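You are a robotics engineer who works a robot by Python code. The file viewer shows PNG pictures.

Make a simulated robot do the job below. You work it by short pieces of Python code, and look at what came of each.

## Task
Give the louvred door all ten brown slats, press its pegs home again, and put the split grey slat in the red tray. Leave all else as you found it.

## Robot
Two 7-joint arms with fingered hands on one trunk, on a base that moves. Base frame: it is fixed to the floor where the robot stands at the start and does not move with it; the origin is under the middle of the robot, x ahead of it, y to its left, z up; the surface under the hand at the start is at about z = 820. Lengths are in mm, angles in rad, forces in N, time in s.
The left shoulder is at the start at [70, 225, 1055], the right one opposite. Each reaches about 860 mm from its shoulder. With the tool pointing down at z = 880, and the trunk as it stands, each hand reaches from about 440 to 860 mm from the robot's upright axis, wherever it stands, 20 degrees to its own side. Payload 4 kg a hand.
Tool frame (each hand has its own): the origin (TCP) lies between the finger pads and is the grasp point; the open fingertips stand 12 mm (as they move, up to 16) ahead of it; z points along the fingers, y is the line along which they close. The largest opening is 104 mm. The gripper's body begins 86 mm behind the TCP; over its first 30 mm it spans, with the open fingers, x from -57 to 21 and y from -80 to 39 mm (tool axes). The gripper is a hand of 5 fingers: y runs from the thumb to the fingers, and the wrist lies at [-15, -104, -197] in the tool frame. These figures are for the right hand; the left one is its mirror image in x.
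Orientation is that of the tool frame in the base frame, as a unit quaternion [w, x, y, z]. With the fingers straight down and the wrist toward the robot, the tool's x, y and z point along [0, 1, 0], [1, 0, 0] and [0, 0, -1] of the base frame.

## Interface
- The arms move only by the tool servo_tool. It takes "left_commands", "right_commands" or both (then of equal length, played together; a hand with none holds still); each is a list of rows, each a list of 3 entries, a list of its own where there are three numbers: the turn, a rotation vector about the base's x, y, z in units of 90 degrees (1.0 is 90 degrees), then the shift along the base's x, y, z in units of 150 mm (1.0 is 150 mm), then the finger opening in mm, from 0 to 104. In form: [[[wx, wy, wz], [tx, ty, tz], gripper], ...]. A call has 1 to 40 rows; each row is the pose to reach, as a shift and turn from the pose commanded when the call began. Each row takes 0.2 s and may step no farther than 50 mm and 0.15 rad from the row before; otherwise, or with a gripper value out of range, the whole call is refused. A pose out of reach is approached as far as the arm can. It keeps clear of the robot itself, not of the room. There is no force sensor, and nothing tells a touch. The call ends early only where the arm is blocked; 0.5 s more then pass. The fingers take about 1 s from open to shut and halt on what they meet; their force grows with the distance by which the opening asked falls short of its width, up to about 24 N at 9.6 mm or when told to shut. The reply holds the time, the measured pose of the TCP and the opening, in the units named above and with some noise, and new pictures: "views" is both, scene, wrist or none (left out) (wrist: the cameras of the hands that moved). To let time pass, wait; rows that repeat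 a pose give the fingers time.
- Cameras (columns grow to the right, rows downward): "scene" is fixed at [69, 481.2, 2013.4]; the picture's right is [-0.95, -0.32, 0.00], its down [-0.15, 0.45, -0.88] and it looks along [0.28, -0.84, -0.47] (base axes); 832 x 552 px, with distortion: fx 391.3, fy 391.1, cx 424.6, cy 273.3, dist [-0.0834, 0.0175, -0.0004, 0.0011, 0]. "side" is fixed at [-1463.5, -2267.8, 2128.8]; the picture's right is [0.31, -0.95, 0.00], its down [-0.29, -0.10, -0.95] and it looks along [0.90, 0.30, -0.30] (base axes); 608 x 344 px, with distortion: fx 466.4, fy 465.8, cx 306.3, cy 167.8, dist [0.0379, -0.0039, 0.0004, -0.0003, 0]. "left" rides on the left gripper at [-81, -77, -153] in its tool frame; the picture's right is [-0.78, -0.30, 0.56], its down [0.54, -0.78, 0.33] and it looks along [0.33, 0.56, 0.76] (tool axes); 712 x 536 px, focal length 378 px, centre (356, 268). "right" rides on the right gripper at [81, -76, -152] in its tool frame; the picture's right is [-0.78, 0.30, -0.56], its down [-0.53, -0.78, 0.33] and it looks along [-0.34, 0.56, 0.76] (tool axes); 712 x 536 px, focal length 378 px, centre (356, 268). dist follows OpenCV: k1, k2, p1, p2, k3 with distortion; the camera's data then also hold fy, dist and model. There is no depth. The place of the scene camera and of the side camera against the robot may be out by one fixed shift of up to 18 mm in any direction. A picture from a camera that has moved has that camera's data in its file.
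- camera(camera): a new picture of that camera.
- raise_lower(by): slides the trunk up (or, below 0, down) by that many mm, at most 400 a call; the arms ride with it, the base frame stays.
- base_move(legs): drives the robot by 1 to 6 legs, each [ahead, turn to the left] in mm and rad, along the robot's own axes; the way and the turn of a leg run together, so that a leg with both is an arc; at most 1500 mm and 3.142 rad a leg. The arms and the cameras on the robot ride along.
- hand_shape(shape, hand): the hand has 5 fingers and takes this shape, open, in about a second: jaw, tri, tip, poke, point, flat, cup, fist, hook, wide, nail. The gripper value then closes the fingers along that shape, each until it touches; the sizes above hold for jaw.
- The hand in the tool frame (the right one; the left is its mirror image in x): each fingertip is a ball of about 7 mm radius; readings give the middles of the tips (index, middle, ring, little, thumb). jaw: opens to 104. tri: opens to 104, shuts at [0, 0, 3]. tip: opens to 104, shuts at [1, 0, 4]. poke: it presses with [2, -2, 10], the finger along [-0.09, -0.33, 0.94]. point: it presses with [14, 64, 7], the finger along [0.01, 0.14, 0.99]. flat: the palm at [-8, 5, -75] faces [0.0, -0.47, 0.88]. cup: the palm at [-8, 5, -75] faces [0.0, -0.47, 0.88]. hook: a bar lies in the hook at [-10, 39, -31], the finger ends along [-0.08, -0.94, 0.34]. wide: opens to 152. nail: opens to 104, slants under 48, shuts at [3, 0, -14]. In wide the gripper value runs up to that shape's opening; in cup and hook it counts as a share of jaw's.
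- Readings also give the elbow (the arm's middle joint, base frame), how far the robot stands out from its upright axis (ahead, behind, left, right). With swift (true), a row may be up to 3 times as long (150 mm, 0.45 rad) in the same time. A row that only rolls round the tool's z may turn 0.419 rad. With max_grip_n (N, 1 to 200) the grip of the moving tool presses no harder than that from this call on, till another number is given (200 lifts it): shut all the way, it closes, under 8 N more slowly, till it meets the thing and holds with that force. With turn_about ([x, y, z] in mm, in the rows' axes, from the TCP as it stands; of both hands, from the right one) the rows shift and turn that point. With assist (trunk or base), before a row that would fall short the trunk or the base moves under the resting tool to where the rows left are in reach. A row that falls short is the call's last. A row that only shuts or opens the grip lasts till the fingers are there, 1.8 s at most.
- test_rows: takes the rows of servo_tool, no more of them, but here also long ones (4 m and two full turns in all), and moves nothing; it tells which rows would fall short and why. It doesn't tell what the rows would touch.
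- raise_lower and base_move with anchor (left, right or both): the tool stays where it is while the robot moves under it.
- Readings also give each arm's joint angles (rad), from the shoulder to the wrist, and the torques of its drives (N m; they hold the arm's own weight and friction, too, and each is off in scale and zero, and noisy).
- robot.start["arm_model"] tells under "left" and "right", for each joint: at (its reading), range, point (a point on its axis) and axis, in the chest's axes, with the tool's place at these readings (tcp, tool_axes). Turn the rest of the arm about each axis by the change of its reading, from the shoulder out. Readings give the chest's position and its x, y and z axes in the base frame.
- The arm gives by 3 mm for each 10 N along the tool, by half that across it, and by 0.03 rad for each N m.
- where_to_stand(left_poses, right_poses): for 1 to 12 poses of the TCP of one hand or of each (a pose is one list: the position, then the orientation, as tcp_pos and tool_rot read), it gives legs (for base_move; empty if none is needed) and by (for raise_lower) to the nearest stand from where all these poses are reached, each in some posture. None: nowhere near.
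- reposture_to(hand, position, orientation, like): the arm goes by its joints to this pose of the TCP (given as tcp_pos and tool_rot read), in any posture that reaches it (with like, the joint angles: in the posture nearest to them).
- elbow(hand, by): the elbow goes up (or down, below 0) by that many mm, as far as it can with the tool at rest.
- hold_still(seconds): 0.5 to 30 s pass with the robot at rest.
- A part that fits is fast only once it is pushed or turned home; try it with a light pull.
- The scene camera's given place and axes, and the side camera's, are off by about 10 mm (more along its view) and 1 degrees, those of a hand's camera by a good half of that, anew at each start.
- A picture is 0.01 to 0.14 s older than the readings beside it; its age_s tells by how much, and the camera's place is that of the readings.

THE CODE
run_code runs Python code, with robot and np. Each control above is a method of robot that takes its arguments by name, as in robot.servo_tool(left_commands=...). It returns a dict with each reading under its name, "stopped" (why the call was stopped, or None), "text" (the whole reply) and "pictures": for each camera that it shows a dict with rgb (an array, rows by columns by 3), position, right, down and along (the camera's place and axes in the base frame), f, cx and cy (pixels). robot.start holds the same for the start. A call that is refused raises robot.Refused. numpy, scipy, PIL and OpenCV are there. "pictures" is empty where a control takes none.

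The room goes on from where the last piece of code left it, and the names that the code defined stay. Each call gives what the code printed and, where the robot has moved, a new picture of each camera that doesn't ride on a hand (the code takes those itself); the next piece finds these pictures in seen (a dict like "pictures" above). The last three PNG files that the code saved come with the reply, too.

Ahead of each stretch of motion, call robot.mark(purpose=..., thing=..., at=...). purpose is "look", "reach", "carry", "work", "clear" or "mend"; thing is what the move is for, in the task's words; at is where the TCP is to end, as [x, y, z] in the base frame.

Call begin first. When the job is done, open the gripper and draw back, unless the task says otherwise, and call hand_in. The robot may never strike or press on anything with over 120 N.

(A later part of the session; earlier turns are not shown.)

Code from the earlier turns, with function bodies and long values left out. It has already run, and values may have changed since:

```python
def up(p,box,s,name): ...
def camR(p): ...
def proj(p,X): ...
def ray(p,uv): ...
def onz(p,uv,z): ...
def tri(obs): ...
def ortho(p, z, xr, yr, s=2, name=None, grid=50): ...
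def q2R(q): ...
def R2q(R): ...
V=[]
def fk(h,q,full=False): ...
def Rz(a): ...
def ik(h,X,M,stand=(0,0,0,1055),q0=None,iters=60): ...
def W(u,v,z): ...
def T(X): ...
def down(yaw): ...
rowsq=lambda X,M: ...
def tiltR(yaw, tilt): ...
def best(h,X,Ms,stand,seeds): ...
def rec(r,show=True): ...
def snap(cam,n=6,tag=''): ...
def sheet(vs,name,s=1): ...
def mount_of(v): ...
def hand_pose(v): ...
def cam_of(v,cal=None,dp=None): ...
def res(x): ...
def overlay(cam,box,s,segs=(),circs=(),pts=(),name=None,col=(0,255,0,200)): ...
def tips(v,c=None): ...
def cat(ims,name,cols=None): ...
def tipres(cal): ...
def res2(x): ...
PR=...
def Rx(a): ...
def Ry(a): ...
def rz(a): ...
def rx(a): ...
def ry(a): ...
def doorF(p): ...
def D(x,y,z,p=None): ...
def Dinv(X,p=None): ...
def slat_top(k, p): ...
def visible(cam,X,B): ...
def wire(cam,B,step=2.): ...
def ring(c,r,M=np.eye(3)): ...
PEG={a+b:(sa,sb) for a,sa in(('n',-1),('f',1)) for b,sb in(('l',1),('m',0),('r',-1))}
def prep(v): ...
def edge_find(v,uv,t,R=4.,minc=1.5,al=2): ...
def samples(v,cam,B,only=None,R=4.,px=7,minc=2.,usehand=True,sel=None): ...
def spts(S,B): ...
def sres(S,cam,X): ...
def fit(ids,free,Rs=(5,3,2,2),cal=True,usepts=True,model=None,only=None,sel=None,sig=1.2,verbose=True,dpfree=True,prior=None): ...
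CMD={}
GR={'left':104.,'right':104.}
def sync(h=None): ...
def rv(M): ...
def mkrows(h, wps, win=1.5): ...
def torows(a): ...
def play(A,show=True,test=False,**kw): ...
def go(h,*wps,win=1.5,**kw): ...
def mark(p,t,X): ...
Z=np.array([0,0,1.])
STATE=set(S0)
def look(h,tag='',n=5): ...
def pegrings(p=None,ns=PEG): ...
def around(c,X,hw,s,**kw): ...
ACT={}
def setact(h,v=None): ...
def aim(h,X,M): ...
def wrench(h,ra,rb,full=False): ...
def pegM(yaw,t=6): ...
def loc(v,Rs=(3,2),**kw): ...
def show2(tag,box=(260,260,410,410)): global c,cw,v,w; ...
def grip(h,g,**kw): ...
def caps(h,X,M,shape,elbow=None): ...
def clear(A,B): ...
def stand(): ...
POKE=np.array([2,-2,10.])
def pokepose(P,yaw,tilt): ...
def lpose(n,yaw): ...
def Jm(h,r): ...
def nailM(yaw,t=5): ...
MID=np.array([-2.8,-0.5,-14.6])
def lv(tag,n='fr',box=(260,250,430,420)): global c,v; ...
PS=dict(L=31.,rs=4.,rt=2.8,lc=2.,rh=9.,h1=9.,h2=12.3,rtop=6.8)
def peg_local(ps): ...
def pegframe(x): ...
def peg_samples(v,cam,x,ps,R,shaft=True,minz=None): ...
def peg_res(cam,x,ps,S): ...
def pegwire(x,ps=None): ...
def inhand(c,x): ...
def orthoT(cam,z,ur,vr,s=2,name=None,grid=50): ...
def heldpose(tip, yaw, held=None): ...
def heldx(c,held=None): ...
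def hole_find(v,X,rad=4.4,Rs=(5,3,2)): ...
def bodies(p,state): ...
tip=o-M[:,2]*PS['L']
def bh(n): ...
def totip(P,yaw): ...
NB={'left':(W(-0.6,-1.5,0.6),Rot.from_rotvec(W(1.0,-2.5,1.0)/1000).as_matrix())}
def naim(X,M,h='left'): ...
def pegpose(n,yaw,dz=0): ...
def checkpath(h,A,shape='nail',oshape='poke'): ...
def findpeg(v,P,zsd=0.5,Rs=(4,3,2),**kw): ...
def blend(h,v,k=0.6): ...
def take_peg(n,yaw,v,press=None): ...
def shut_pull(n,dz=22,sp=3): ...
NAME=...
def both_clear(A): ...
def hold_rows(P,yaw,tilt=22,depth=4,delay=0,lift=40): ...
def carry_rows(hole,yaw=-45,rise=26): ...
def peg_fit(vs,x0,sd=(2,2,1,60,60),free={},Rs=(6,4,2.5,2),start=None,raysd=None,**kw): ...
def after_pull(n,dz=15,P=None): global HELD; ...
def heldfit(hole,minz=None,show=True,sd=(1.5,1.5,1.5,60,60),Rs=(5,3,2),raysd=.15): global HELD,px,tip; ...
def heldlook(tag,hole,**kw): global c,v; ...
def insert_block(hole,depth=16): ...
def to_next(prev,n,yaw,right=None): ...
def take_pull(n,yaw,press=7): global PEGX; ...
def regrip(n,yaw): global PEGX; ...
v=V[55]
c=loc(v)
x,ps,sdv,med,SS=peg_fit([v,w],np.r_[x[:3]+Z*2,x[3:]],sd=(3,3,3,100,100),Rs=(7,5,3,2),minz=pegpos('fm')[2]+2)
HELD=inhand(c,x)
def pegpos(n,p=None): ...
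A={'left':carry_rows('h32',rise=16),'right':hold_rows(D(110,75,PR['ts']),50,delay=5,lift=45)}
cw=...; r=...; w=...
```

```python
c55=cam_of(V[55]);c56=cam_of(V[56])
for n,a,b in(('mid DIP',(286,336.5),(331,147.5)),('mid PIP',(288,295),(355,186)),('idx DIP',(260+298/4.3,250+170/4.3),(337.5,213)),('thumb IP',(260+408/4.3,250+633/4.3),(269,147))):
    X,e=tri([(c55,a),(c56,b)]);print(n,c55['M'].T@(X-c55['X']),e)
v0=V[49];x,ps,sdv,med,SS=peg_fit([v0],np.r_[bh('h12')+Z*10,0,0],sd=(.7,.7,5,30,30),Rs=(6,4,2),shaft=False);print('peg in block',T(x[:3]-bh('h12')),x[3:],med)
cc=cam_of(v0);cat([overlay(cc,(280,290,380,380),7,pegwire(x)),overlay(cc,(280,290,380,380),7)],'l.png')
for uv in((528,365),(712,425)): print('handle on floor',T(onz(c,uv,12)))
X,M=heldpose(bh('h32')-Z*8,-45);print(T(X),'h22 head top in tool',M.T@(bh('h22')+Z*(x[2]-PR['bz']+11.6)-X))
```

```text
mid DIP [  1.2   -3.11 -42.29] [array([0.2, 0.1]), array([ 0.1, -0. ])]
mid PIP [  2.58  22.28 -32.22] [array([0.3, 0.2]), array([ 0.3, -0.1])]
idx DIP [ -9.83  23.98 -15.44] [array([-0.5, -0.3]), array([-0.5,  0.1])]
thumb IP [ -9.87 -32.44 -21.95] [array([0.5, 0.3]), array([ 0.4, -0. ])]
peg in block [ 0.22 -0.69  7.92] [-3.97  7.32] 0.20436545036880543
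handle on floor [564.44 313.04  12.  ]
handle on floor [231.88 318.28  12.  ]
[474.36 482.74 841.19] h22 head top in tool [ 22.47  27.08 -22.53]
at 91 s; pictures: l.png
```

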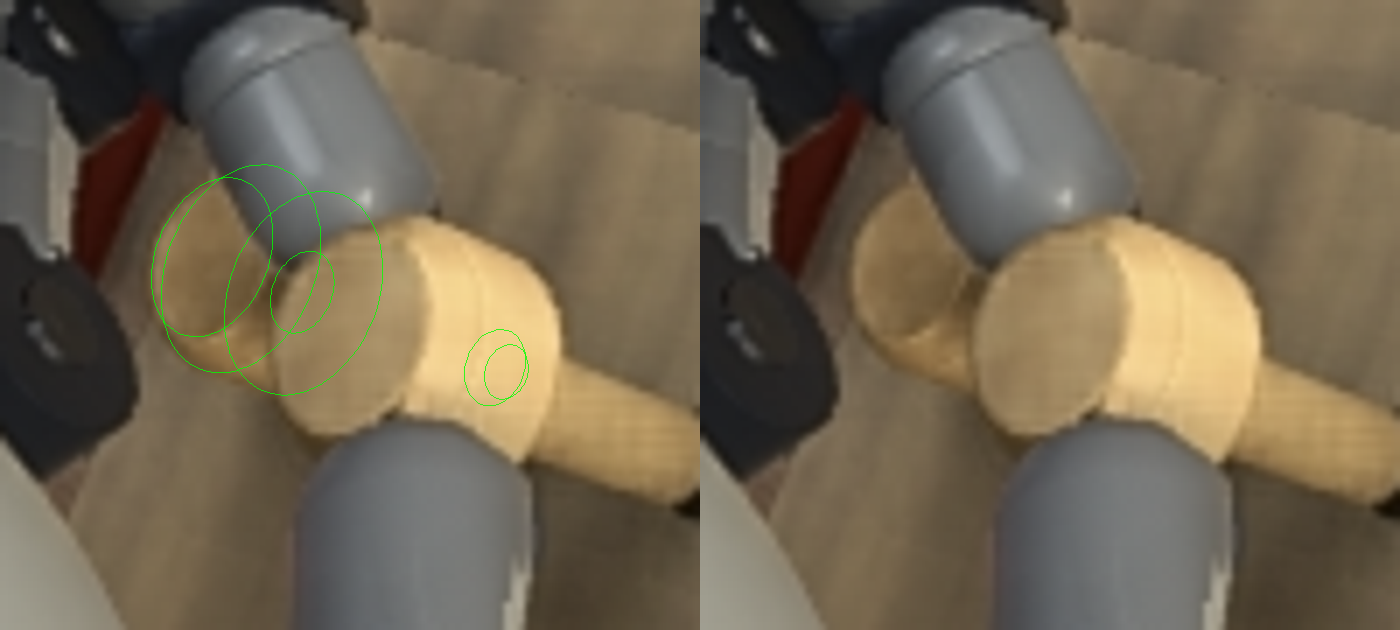

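```python
blend('left',v,0.8)
Xc,Mc=totip(bh('h32')+Z*2,-52)
A={'left':mkrows('left',[(Xc+Z*3,Mc,0,5),(Xc,Mc,0,4)],1)}
r=play({'left':mkrows('left',[(Xc-Z*10,Mc,0,5)],1)},test=True)
if 'every row' in r['text']:
    r=play(A);heldlook('near h32',bh('h32'))
```

```text
5 rows: every row is in reach
left fingertips at the last pose, as now bent (base frame): [[596.0, 317.0, 856.0], [607.0, 334.0, 899.0], [623.0, 342.0, 904.0], [633.0, 349.0, 907.0], [591.0, 333.0, 857.0]]
t 92.5 left n=3 at [474.52 483.67 851.3 ] err [-1.14 -1.17  0.87] rot [ 1.31 -5.11  5.7 ] gap 1.8 q [ 0.98  1.75 -1.67  1.43  2.72 -0.87 -1.65]
held [ -5.75  -1.24 -23.29] [-0.098, 0.058, -0.993] lean [1.28 6.6 ] fit 0.12 tip-hole [0.06 0.85 1.73] dp [ 0.   -0.48 -0.52  1.5   0.29 -1.44]
at 92 s; pictures: scene, side, l.png
```

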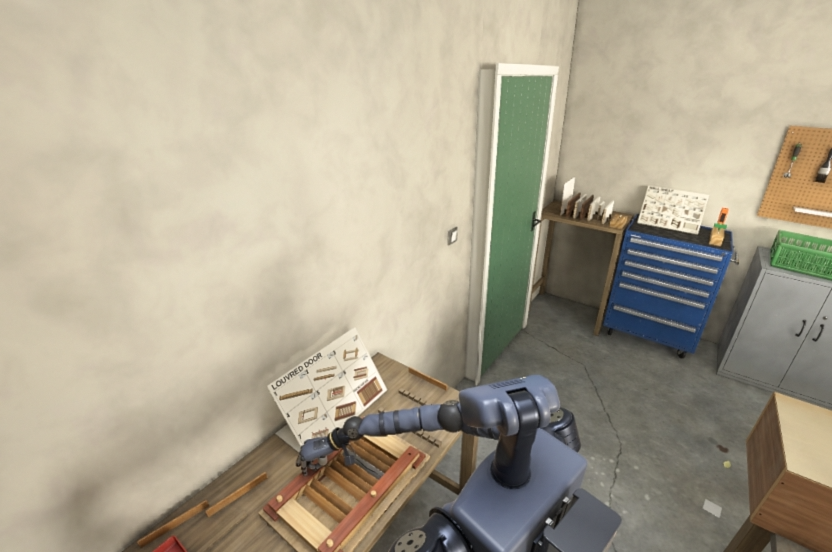

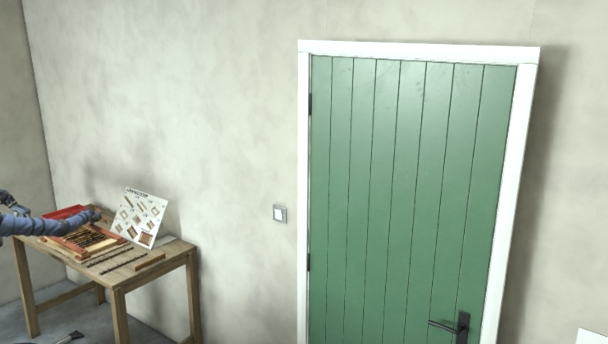

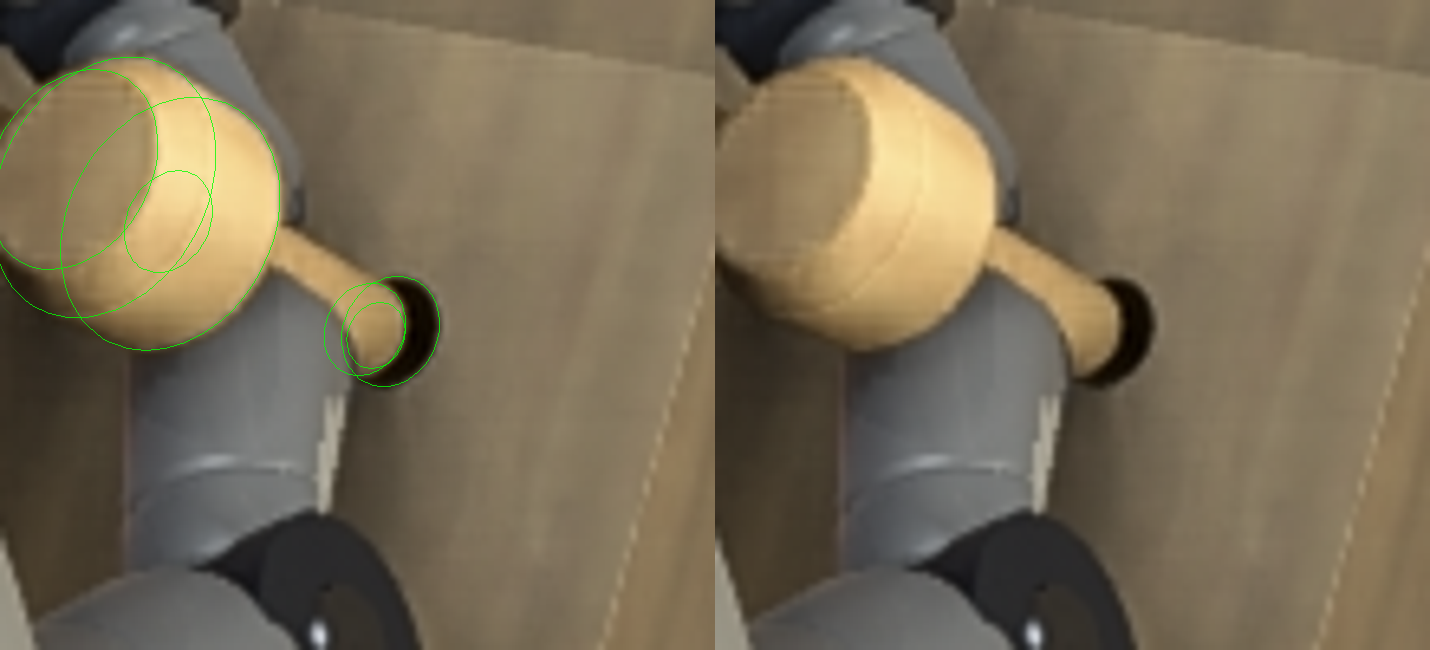

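```python
X2,M2=totip(bh('h32')-Z*9,-52);X1,_=totip(bh('h32')+Z*1.0,-52)
r=go('left',(X1,M2,0,2),(X2,M2,0,6),win=1)
heldlook('in h32',bh('h32'),minz=PR['bz']+1,Rs=(3,2))
if (tip-bh('h32'))[2]<-7:
    mark('clear',NAME['fm'],CMD['left'][0]+Z*30);r=grip('left',27)
    v=look('left','released');c=loc(v);x=findpeg(v,bh('h32')+Z*8,zsd=2,shaft=False)
    cat([overlay(c,(270,270,420,420),4.8,pegwire(x)),overlay(c,(270,270,420,420),4.8)],'r.png')
```

```text
t 93.6 left n=4 at [474.28 482.76 839.  ] err [-1.29 -1.2  -0.73] rot [2.26 2.06 4.57] gap 1.7 q [ 0.98  1.72 -1.7   1.41  2.75 -0.86 -1.69]
held [ -5.76  -1.2  -23.27] [-0.096, 0.051, -0.994] lean [-6.83  5.6 ] fit 0.14 tip-hole [ -0.32  -0.62 -10.26] dp [-0.14 -0.07  0.08  0.69  0.39 -1.07]
t 95.1 left n=1 at [474.15 482.83 839.3 ] err [-1.41 -1.14 -0.43] rot [2.26 2.06 4.57] gap 26.3 q [ 0.98  1.72 -1.7   1.41  2.75 -0.86 -1.69]

61 left released (375, 0.23) [ 0.   -0.11 -0.02  0.96  0.23 -1.38]
peg at [0.13 0.44 1.06] lean [-3.82  4.97] fit 0.25
at 95 s; pictures: scene, side, l.png, r.png
```

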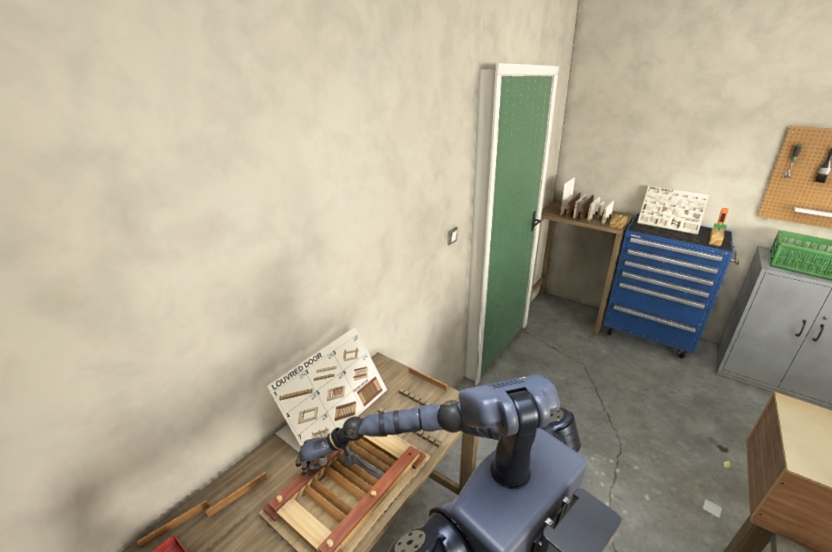

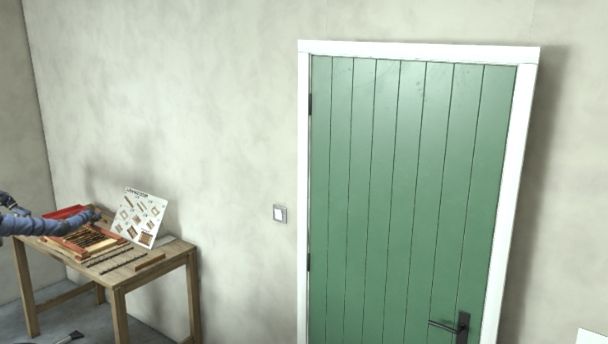

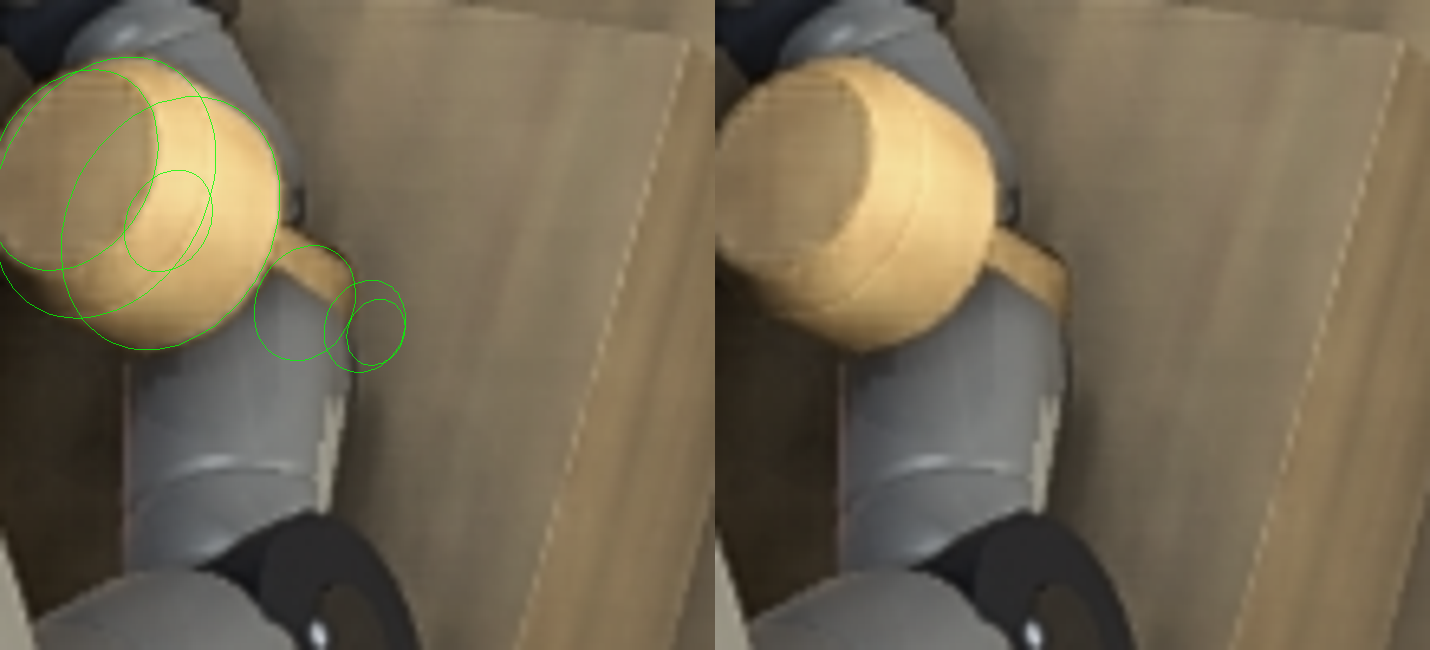

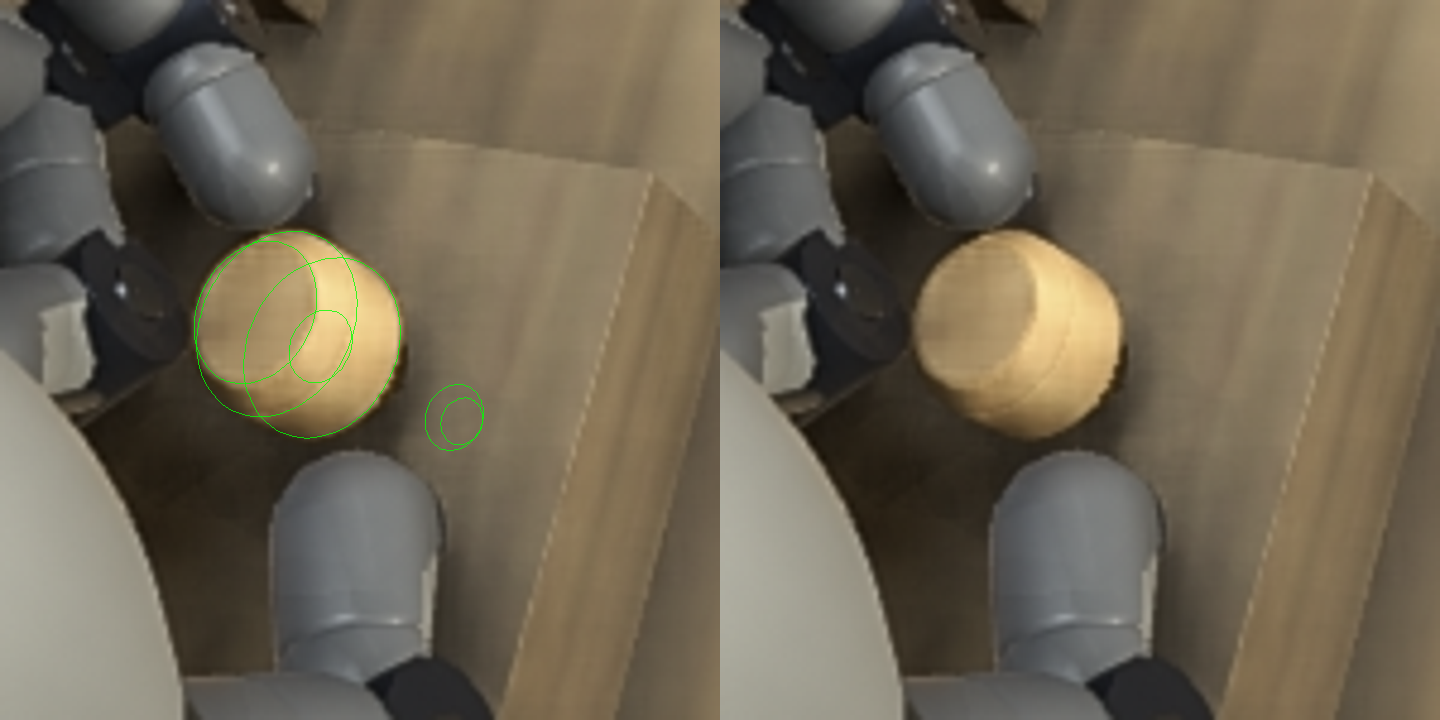

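```python
def to_next(prev,n,yaw,right=None,release=True):
    if release: mark('clear',NAME[prev],CMD['left'][0]+Z*30);r=grip('left',27,show=False)
    X,M=naim(*pegpose(n,yaw));mark('reach',NAME[n],X);X0=CMD['left'][0];d=X-X0;d[2]=0;d/=np.linalg.norm(d)
    A={'left':mkrows('left',[(np.r_[X0[:2],886],None,27,20),(np.r_[(X0+d*60)[:2],912],None,27),(np.r_[(X-d*45)[:2],905],M,25),(X+Z*22,None,25,18)])}
    if right is not None: A['right']=right
    print('clear',both_clear(A));r=play(A);lv('over '+n,n,(280,260,450,430))
def shut_pull(n,dz=24,sp=3.5,wait=2):
    mark('work',NAME[n],CMD['left'][0]+Z*dz)
    GR['left']=0.;A=np.vstack([np.zeros((1+wait,7)),mkrows('left',[(CMD['left'][0]+Z*dz,None,0,sp)],1)])
    r=play({'left':A});print(r['left_fingertips'],r['left_joint torques']);lv('pull '+n,n);return r
def take_down(n,yaw,press=7,pre=8):
    global PEGX
    x=findpeg(v,pegpos(n)+Z*0.7,shaft=False);blend('left',v);PEGX=x[:3]
    M=nailM(yaw,4.5);Xc,Mc=aim('left',np.r_[x[:2],pegpos(n)[2]+9.3]-M@MID,M)
    A={'left':mkrows('left',[(Xc+Z*4,Mc,24,10),(Xc-Z*pre,None,24,6)],1),'right':mkrows('right',[(CMD['right'][0]-Z*press,None,None,3)],1)}
    r=play(A);lv('down '+n,n);x=findpeg(v,PEGX,shaft=False);PEGX=x[:3];e=c['M'].T@(x[:3]+Z*8.6-c['X'])-MID;print('head off the pinch',e)
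    return e
to_next('fm','fl',-50,release=False)
e=take_down('fl',-50)
```

```text
clear 51.2
t 99.3 left n=15 at [700.67 183.16 885.3 ] err [-1.88 -1.16  2.35] rot [ 0.85 -3.29  0.67] gap 25.3 q [ 1.12  1.05 -1.33  1.42  1.67 -0.7  -0.45]

62 left over fl (821, 0.44) [-0.22  0.58 -0.59  2.08 -0.71 -0.92]
[699.96 183.32 884.8 ] peg in tool [-1.61 -1.67 17.97] tips over peg base [array([ 11.44, -15.66,  33.47]), array([-14.47,  15.55,  31.35])]
peg at [-0.71  0.6   0.26] lean [-1.16  6.44] fit 0.22
t 100.7 left n=5 at [699.86 182.7  861.3 ] err [-3.07 -2.02  9.11] rot [ 1.64 -4.92  2.56] gap 25.3 q [ 1.1   1.02 -1.36  1.38  1.69 -0.66 -0.48]
t 100.7 right n=5 at [699.04  75.27 876.2 ] err [ 1.74  0.79 10.42] rot [ 10.8  -12.28  -1.4 ] gap 0.0 q [ 1.15 -0.12 -1.42  0.78  1.57 -0.41 -0.5 ]

63 left down fl (851, 0.41) [-0.14  0.28 -0.13  0.48  0.14 -0.7 ]
[699.78 182.96 860.39] peg in tool [-1.22  0.23 -6.37] tips over peg base [array([ 11.35, -16.1 ,   8.91]), array([-14.1 ,  15.82,   8.68])]
peg at [-0.42  0.1   0.41] lean [-3.84  2.34] fit 0.21
head off the pinch [ 1.18  0.25 -1.81]
at 101 s; pictures: scene, side, l.png
```

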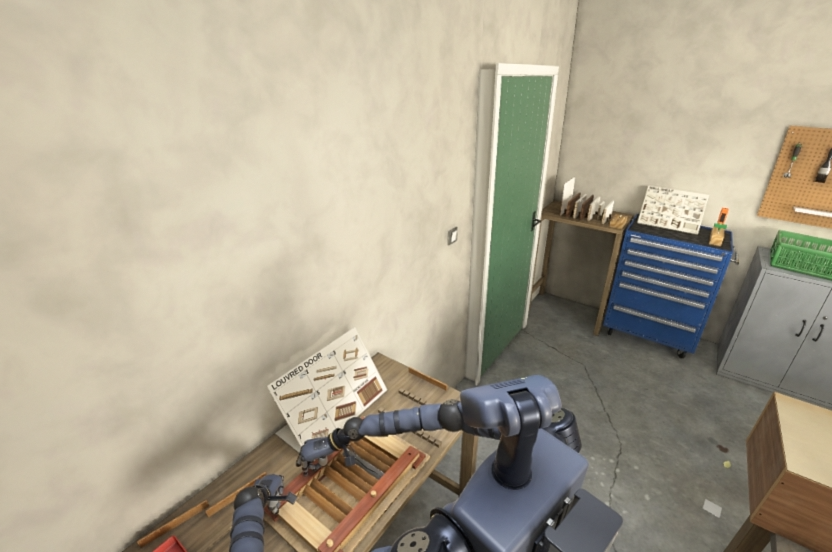

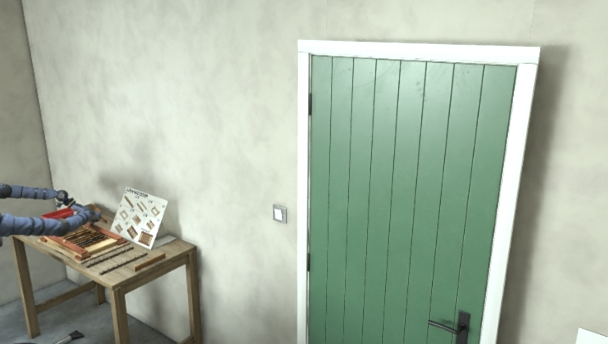

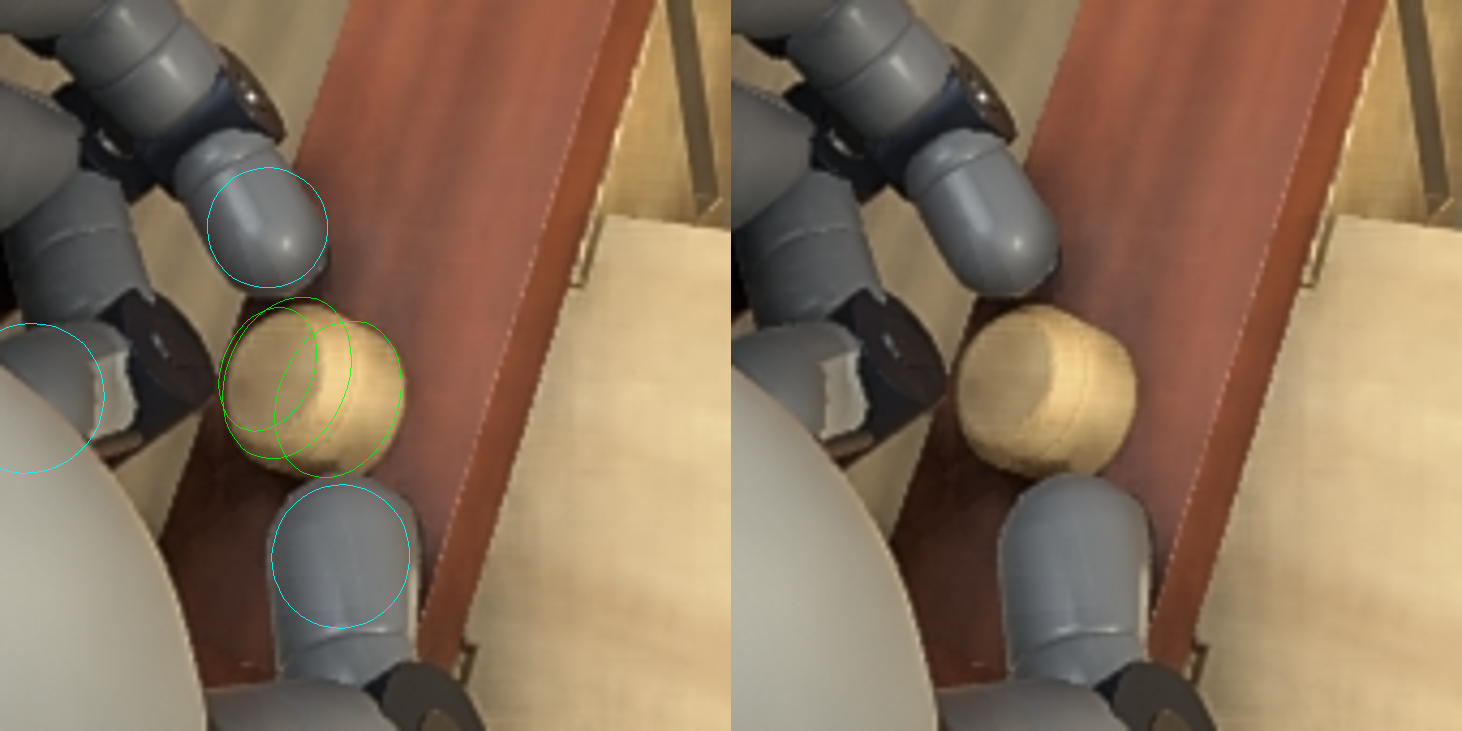

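```python
def shut_pull(n,e,dz=24,sp=3.5,wait=2):
    mark('work',NAME[n],CMD['left'][0]+Z*dz)
    d=c['X']+0.7*e[0]*c['M'][:,0]-W(0,-0.5,0)-CMD['left'][0];d[2]=0;print('side shift',T(d))
    GR['left']=0.;A=np.vstack([np.zeros((1+wait,7)),mkrows('left',[(CMD['left'][0]+d+Z*8,None,0,sp),(CMD['left'][0]+d+Z*dz,None,0,sp)],1)])
    r=play({'left':A});print(r['left_fingertips'],r['left_joint torques']);lv('pull '+n,n);return after_pull(n,P=PEGX)
x=shut_pull('fl',e)
```

```text
side shift [-2.52 -0.73  0.  ]
t 103.4 left n=11 at [698.14 183.54 874.1 ] err [-2.27 -0.46 -2.09] rot [3.28 0.43 0.48] gap 9.2 q [ 1.12  1.04 -1.35  1.42  1.67 -0.69 -0.45]
[[-3.3, 12.2, -11.7], [8.7, -2.5, -58.4], [24.8, -5.3, -64.5], [36.9, -6.4, -70.1], [-2.3, -13.6, -14.2]] [13.54, 8.17, 8.36, 1.21, 0.58, 0.38, 0.08]

64 left pull fl (812, 0.46) [ 0.87 -0.4  -0.34  0.72  0.17  1.55]
[699.12 183.82 873.56] peg in tool [-1.27  0.3   6.84] tips over peg base [array([ 5.2 , -9.32, 19.38]), array([-10.71,  11.16,  19.95])]
risen [-1.05  0.94 19.04] [-4.27  1.9 ] fit 0.34 (array([ -1.48,   0.33, -12.25]), array([ 0.  ,  0.07, -1.  ]))
at 103 s; pictures: scene, side, l.png
```

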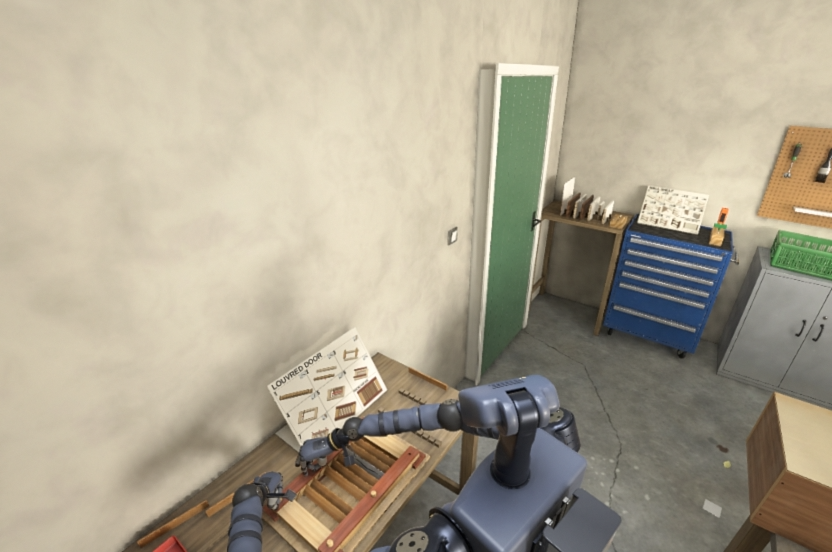

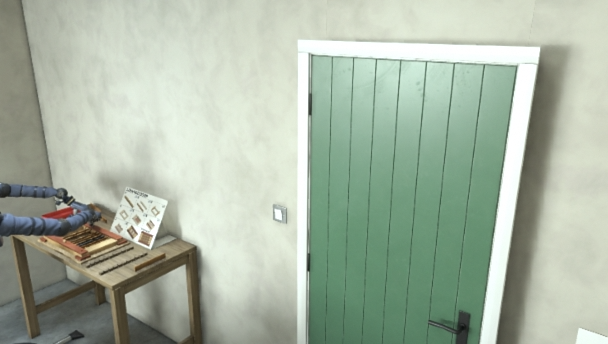

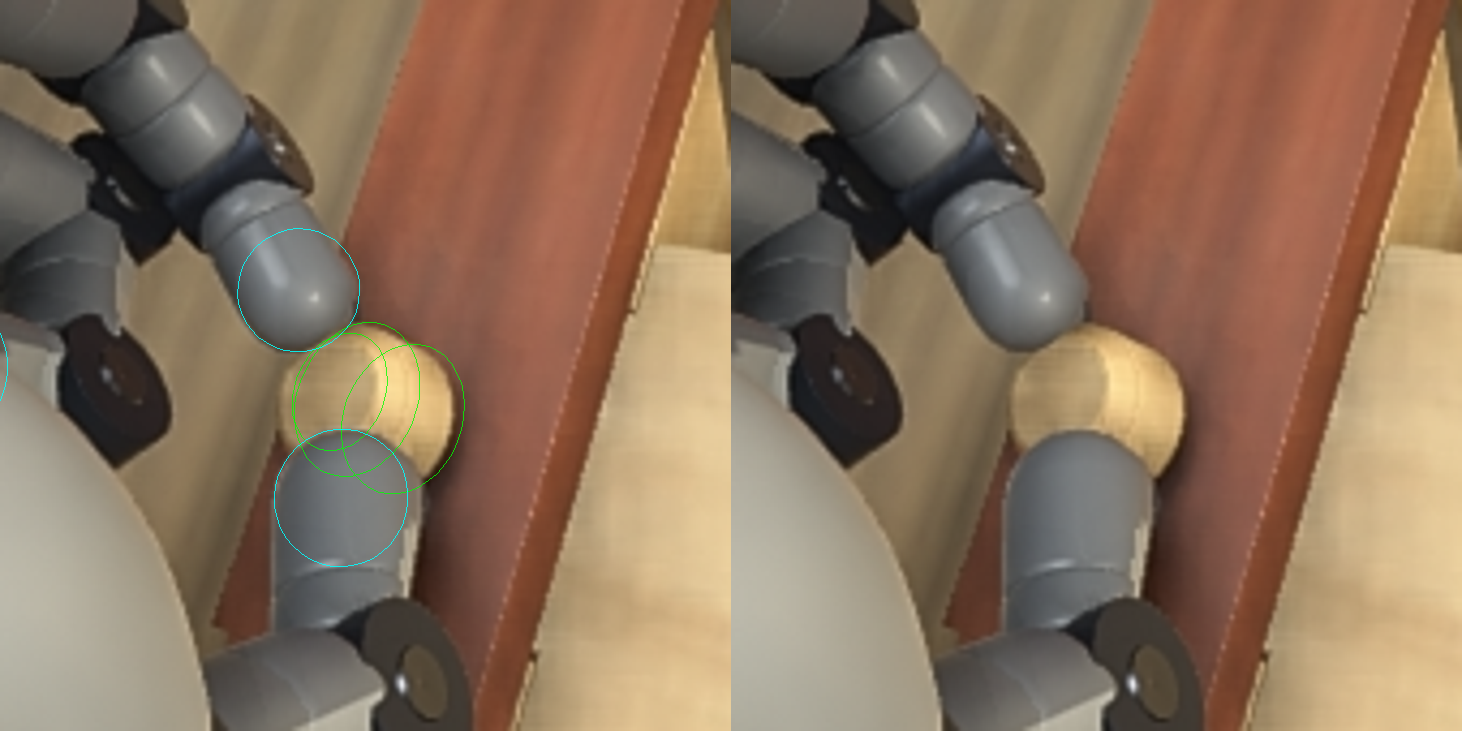

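```python
x=after_pull('fl',3,P=PEGX)
def regrip(n,yaw,x):
    global PEGX
    mark('mend',NAME[n],CMD['left'][0]-Z*16)
    ACT['left']=(W(-1.5,-1.2,1.0),NB['left'][1]);h=min(x[2]-pegpos(n)[2],3.5)
    M=nailM(yaw,4.5);Xc,Mc=aim('left',np.r_[x[:2],pegpos(n)[2]+9.3]-M@MID,M)
    A=mkrows('left',[(CMD['left'][0]-Z*max(2,x[2]-pegpos(n)[2]-3),None,0,5)],0.5);A=np.vstack([A,np.r_[A[-1,:6],24]]);play({'left':A},show=False)
    go('left',(Xc-Z*2,Mc,24,6),win=1);lv('down '+n,n)
    x=findpeg(v,np.r_[x[:2],pegpos(n)[2]+h],zsd=1.,shaft=False);PEGX=x[:3];e=c['M'].T@(x[:3]+Z*6-c['X'])-MID;print('head off the pinch',e,'risen',x[2]-pegpos(n)[2])
    return e
e=regrip('fl',-50,x)
w=look('right','fl down',12);cw=loc(w,(4,3,2));cat([around(cw,PEGX+Z*5,45,7.5,segs=pegwire(np.r_[PEGX,0,0])),around(cw,PEGX+Z*5,45,7.5)],'r.png')
```

```text
risen [-1.19  1.02  4.44] [-0.67  5.08] fit 0.15 (array([-1.53, -0.91,  2.3 ]), array([ 0.  ,  0.08, -1.  ]))
t 107.1 left n=4 at [701.17 182.89 862.3 ] err [-1.   -2.25  3.76] rot [ 1.99 -2.38  0.67] gap 24.3 q [ 1.1   1.02 -1.35  1.38  1.69 -0.67 -0.48]

65 left down fl (791, 0.45) [ 0.95  0.01 -0.25 -0.32  0.61  1.5 ]
[701.65 182.88 861.34] peg in tool [-2.62 -1.11 -5.52] tips over peg base [array([ 14.12, -15.36,   9.25]), array([-12.85,  13.49,   8.25])]
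peg at [ 0.85 -0.41  1.61] lean [-0.47  7.02] fit 0.24
head off the pinch [ 0.28 -0.42 -2.05] risen 5.111535777169479

66 right fl down (905, 0.25) [ 2.24 -0.29  0.44 -1.97 -0.43  0.87]
at 107 s; pictures: scene, side, l.png, r.png
```

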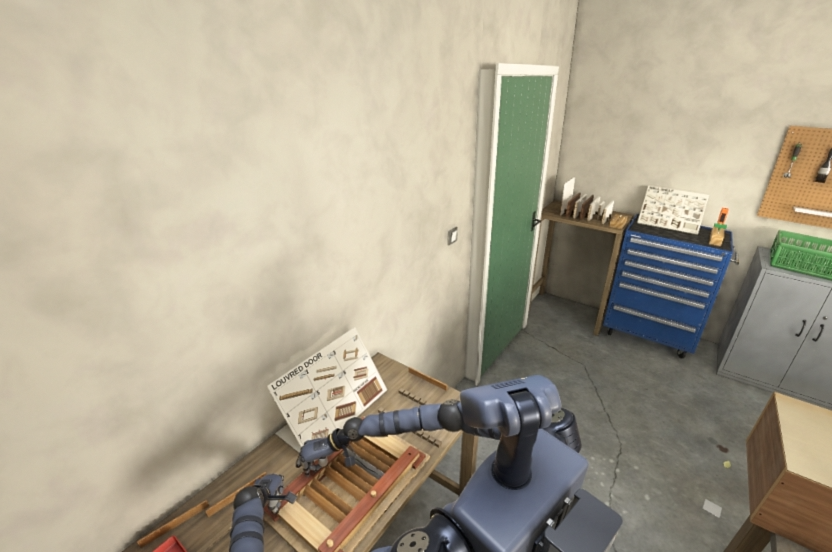

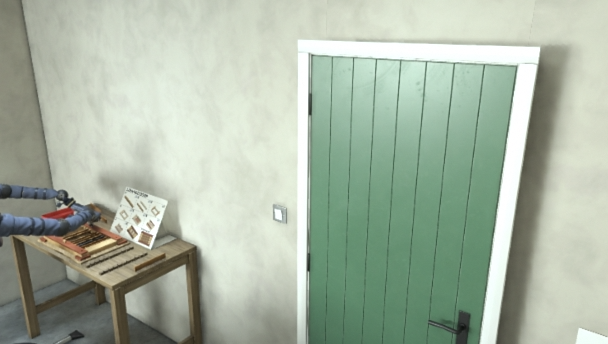

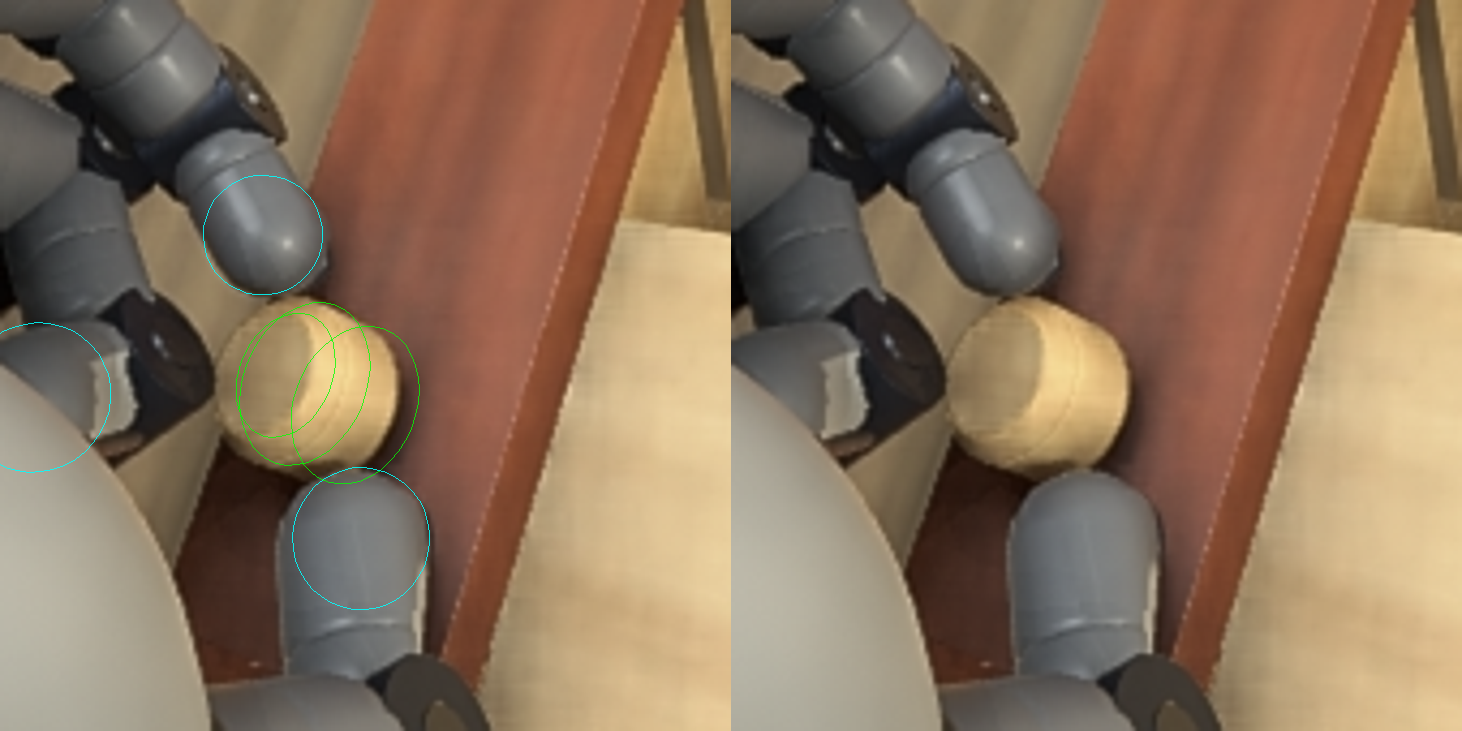

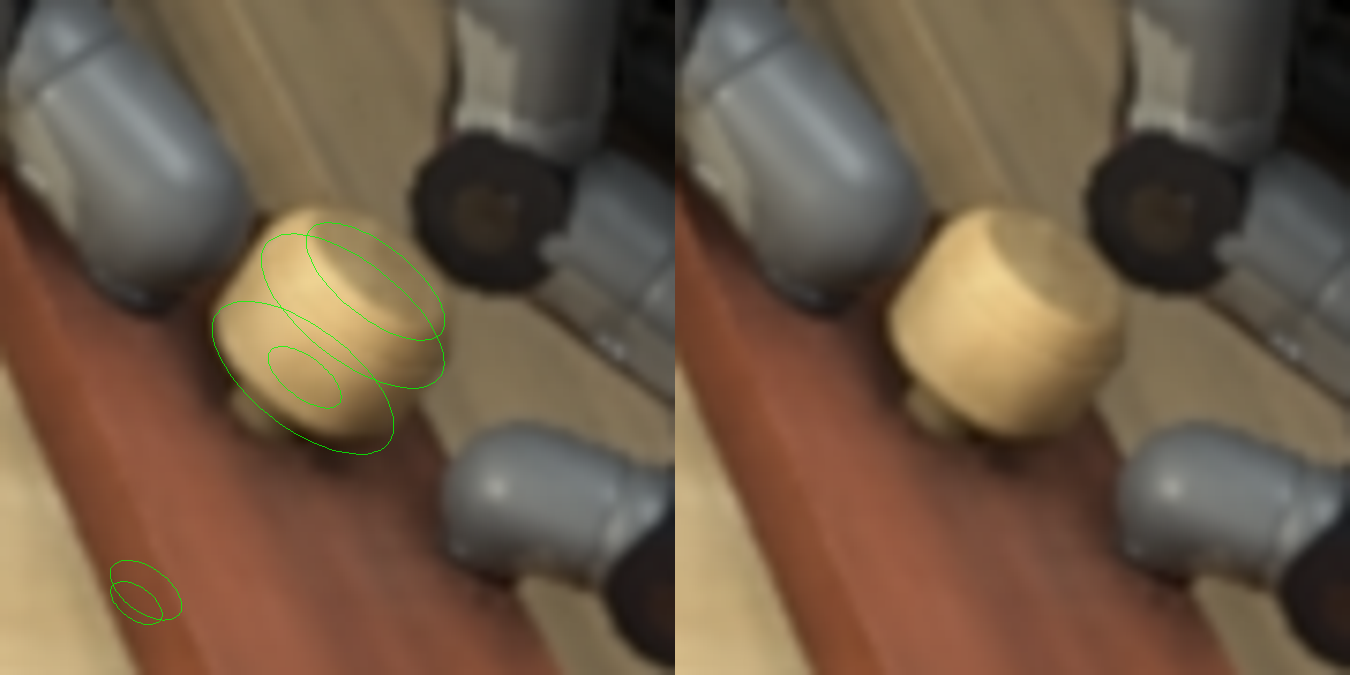

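```python
x,ps,sdv,med,SS=peg_fit([v,w],np.r_[PEGX,0,0],sd=(2,2,2,30,30),Rs=(4,3,2),shaft=False);PEGX=x[:3];print('risen',x[2]-pegpos('fl')[2])
def after_pull(n,dz=None,P=None):
    global HELD
    P=pegpos(n) if P is None else P;o=[]
    for d0 in([dz] if dz is not None else range(2,30,4)):
        x,ps,sdv,med,SS=peg_fit([v],np.r_[P[:2],pegpos(n)[2]+d0,0,0],sd=(.4,.4,4,20,20),Rs=(6,4,2),minz=pegpos(n)[2]+1)
        S=SS[0];e=np.abs(peg_res(c,x,PS,S)/S[5]);o.append((float(((e<0.6)*S[5]).sum()),x,med))
    sc,x,med=max(o,key=lambda t:t[0]);HELD=inhand(c,x);print('risen',T(x[:3]-pegpos(n)),x[3:],'fit %.2f'%med,HELD,[round(t[0]) for t in o])
    cat([overlay(c,(280,280,420,420),5.2,pegwire(x)),overlay(c,(280,280,420,420),5.2)],'l.png')
    return x
mark('work',NAME['fl'],CMD['left'][0]+Z*18)
A=mkrows('left',[(CMD['left'][0]+Z*4.5,None,24,5)],0.1);A=np.vstack([A,np.r_[A[-1,:6],0],np.r_[A[-1,:6],0]])
A=np.vstack([A]+[A[-1]+np.r_[0,0,0,W(-.3,-.3,0)*k/4+Z*3.5*k,0] for k in range(1,5)])
r=play({'left':A});print(r['left_fingertips']);lv('pull fl','fl');x=after_pull('fl',P=PEGX)
```

```text
risen 6.479765623223443
t 110.6 left n=7 at [701.64 183.04 878.9 ] err [-0.22 -1.8   1.86] rot [ 1.15 -5.01  2.69] gap 10.1 q [ 1.12  1.04 -1.34  1.4   1.68 -0.7  -0.46]
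[[-3.9, 11.8, -13.2], [7.6, -2.1, -59.2], [24.3, -3.6, -66.0], [37.3, -6.2, -71.2], [-2.6, -14.6, -14.9]]

67 left pull fl (781, 0.47) [-0.57  0.38 -0.22  1.29  0.01 -0.87]
[700.9  182.92 878.08] peg in tool [-2.09 -1.9  11.21] tips over peg base [array([  6.13, -10.2 ,  25.4 ]), array([-9.88, 10.9 , 25.03])]
risen [-1.65  0.46 20.91] [ 5.65 -9.35] fit 0.22 (array([-3.01, -1.68, -9.75]), array([-0.01,  0.08, -1.  ])) [15, 20, 21, 17, 77, 78, 81]
at 111 s; pictures: scene, side, l.png
```

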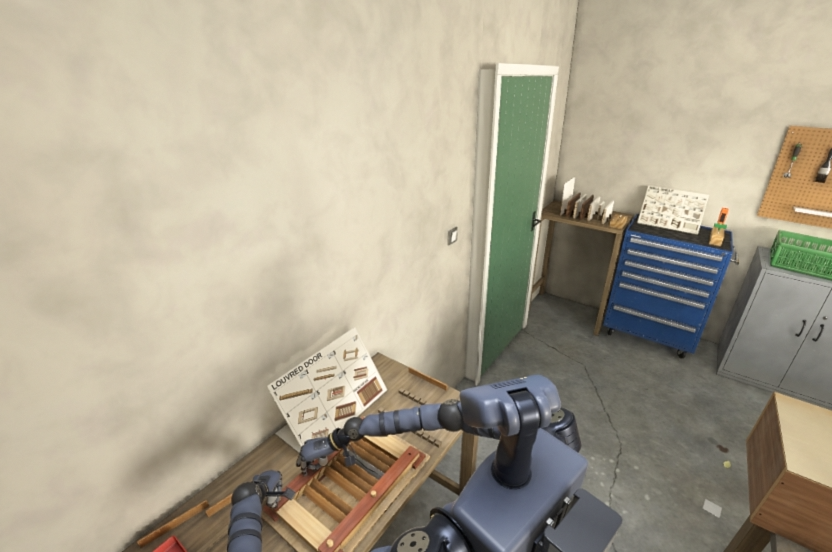

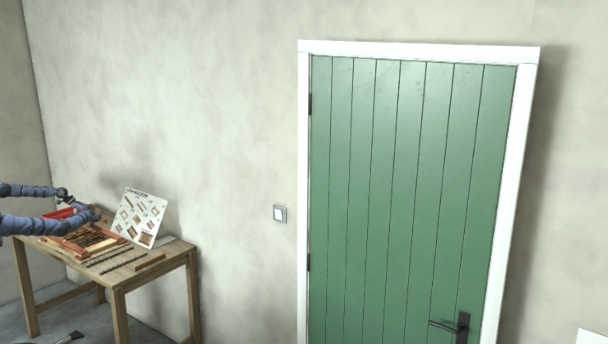

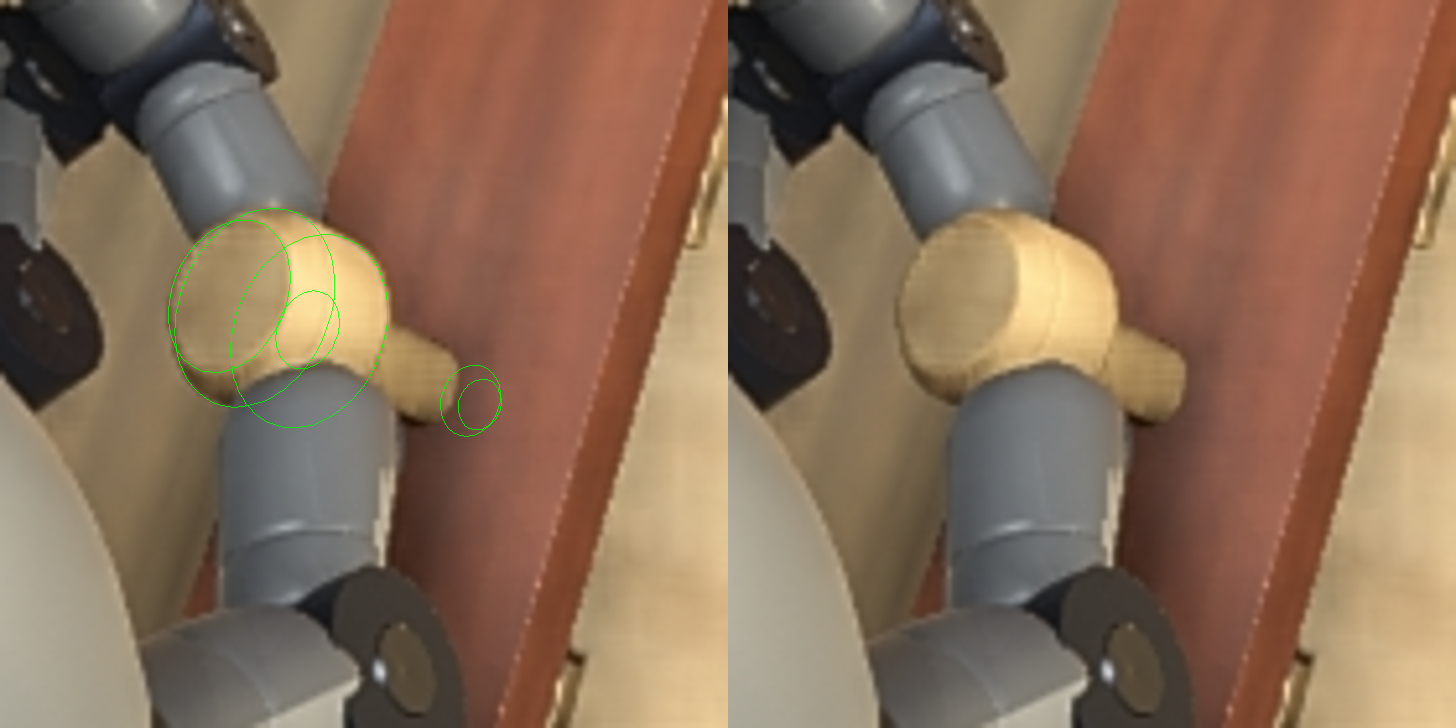

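```python
def carry_block(n,hole,right=None,yaw=-45,rise=24):
    mark('carry',NAME[n],heldpose(bh(hole)-Z*16,yaw)[0])
    A={'left':carry_rows(hole,yaw,rise)}
    if right is not None: A['right']=right
    print('clear',both_clear(A));B_=dict(A);B_['left']=np.vstack([A['left'],A['left'][-1]-np.r_[0,0,0,0,0,25,0]]);r=play(B_,test=True)
    if 'every row' not in r['text']: return False
    play(A);heldlook('over '+hole,bh(hole),Rs=(7,5,3,2))
    if (tip-bh(hole))[2]<4 or np.linalg.norm((tip-bh(hole))[:2])>6: return False
    blend('left',v,0.8);Xc,Mc=totip(bh(hole)+Z*2.2,yaw);go('left',(Xc+Z*3,Mc,0,5),(Xc,Mc,0,4),win=1)
    heldlook('near '+hole,bh(hole));return np.linalg.norm((tip-bh(hole))[:2])<2
ok=carry_block('fl','h11',hold_rows(D(-110,75,PR['ts']),55,delay=5,lift=50));print(ok)
```

```text
clear 51.4
21 rows: every row is in reach
left fingertips at the last pose, as now bent (base frame): [[685.0, 327.0, 861.0], [687.0, 347.0, 906.0], [701.0, 358.0, 912.0], [711.0, 366.0, 917.0], [673.0, 350.0, 861.0]]
right fingertips at the last pose, as now bent (base frame): [[481.0, -64.0, 871.0], [467.0, -89.0, 915.0], [472.0, -105.0, 922.0], [476.0, -117.0, 927.0], [460.0, -75.0, 910.0]]
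t 116.0 left n=21 at [554.91 521.74 870.8 ] err [ 0.09 -1.78 -0.83] rot [ 3.53  4.3  -0.8 ] gap 10.0 q [ 0.88  1.62 -1.45  1.19  2.69 -0.88 -1.56]
t 116.0 right n=21 at [477.44  74.97 875.7 ] err [-0.09  0.49  2.92] rot [ 0.95 -0.98  0.28] gap 0.0 q [ 0.95  0.29 -1.5   1.83  0.51 -0.65  0.55]
held [-3.11 -1.76 -9.62] [-0.025, 0.065, -0.998] lean [ -1.5  -15.57] fit 0.15 tip-hole [ 0.98 -0.31  7.72] dp [ 0.32 -0.3   0.51 -0.04 -0.07 -0.65]
t 117.1 left n=3 at [554.55 522.57 865.8 ] err [ 0.29 -1.25 -0.03] rot [ 0.42 -6.61 -3.87] gap 10.0 q [ 0.88  1.61 -1.46  1.18  2.7  -0.88 -1.57]
held [-3.11 -1.78 -9.61] [-0.02, 0.07, -0.997] lean [-2.1  -0.49] fit 0.10 tip-hole [-0.44  0.02  2.62] dp [-0.87  0.27 -0.15  0.84  0.42 -0.19]
True
at 117 s; pictures: scene, side, l.png
```

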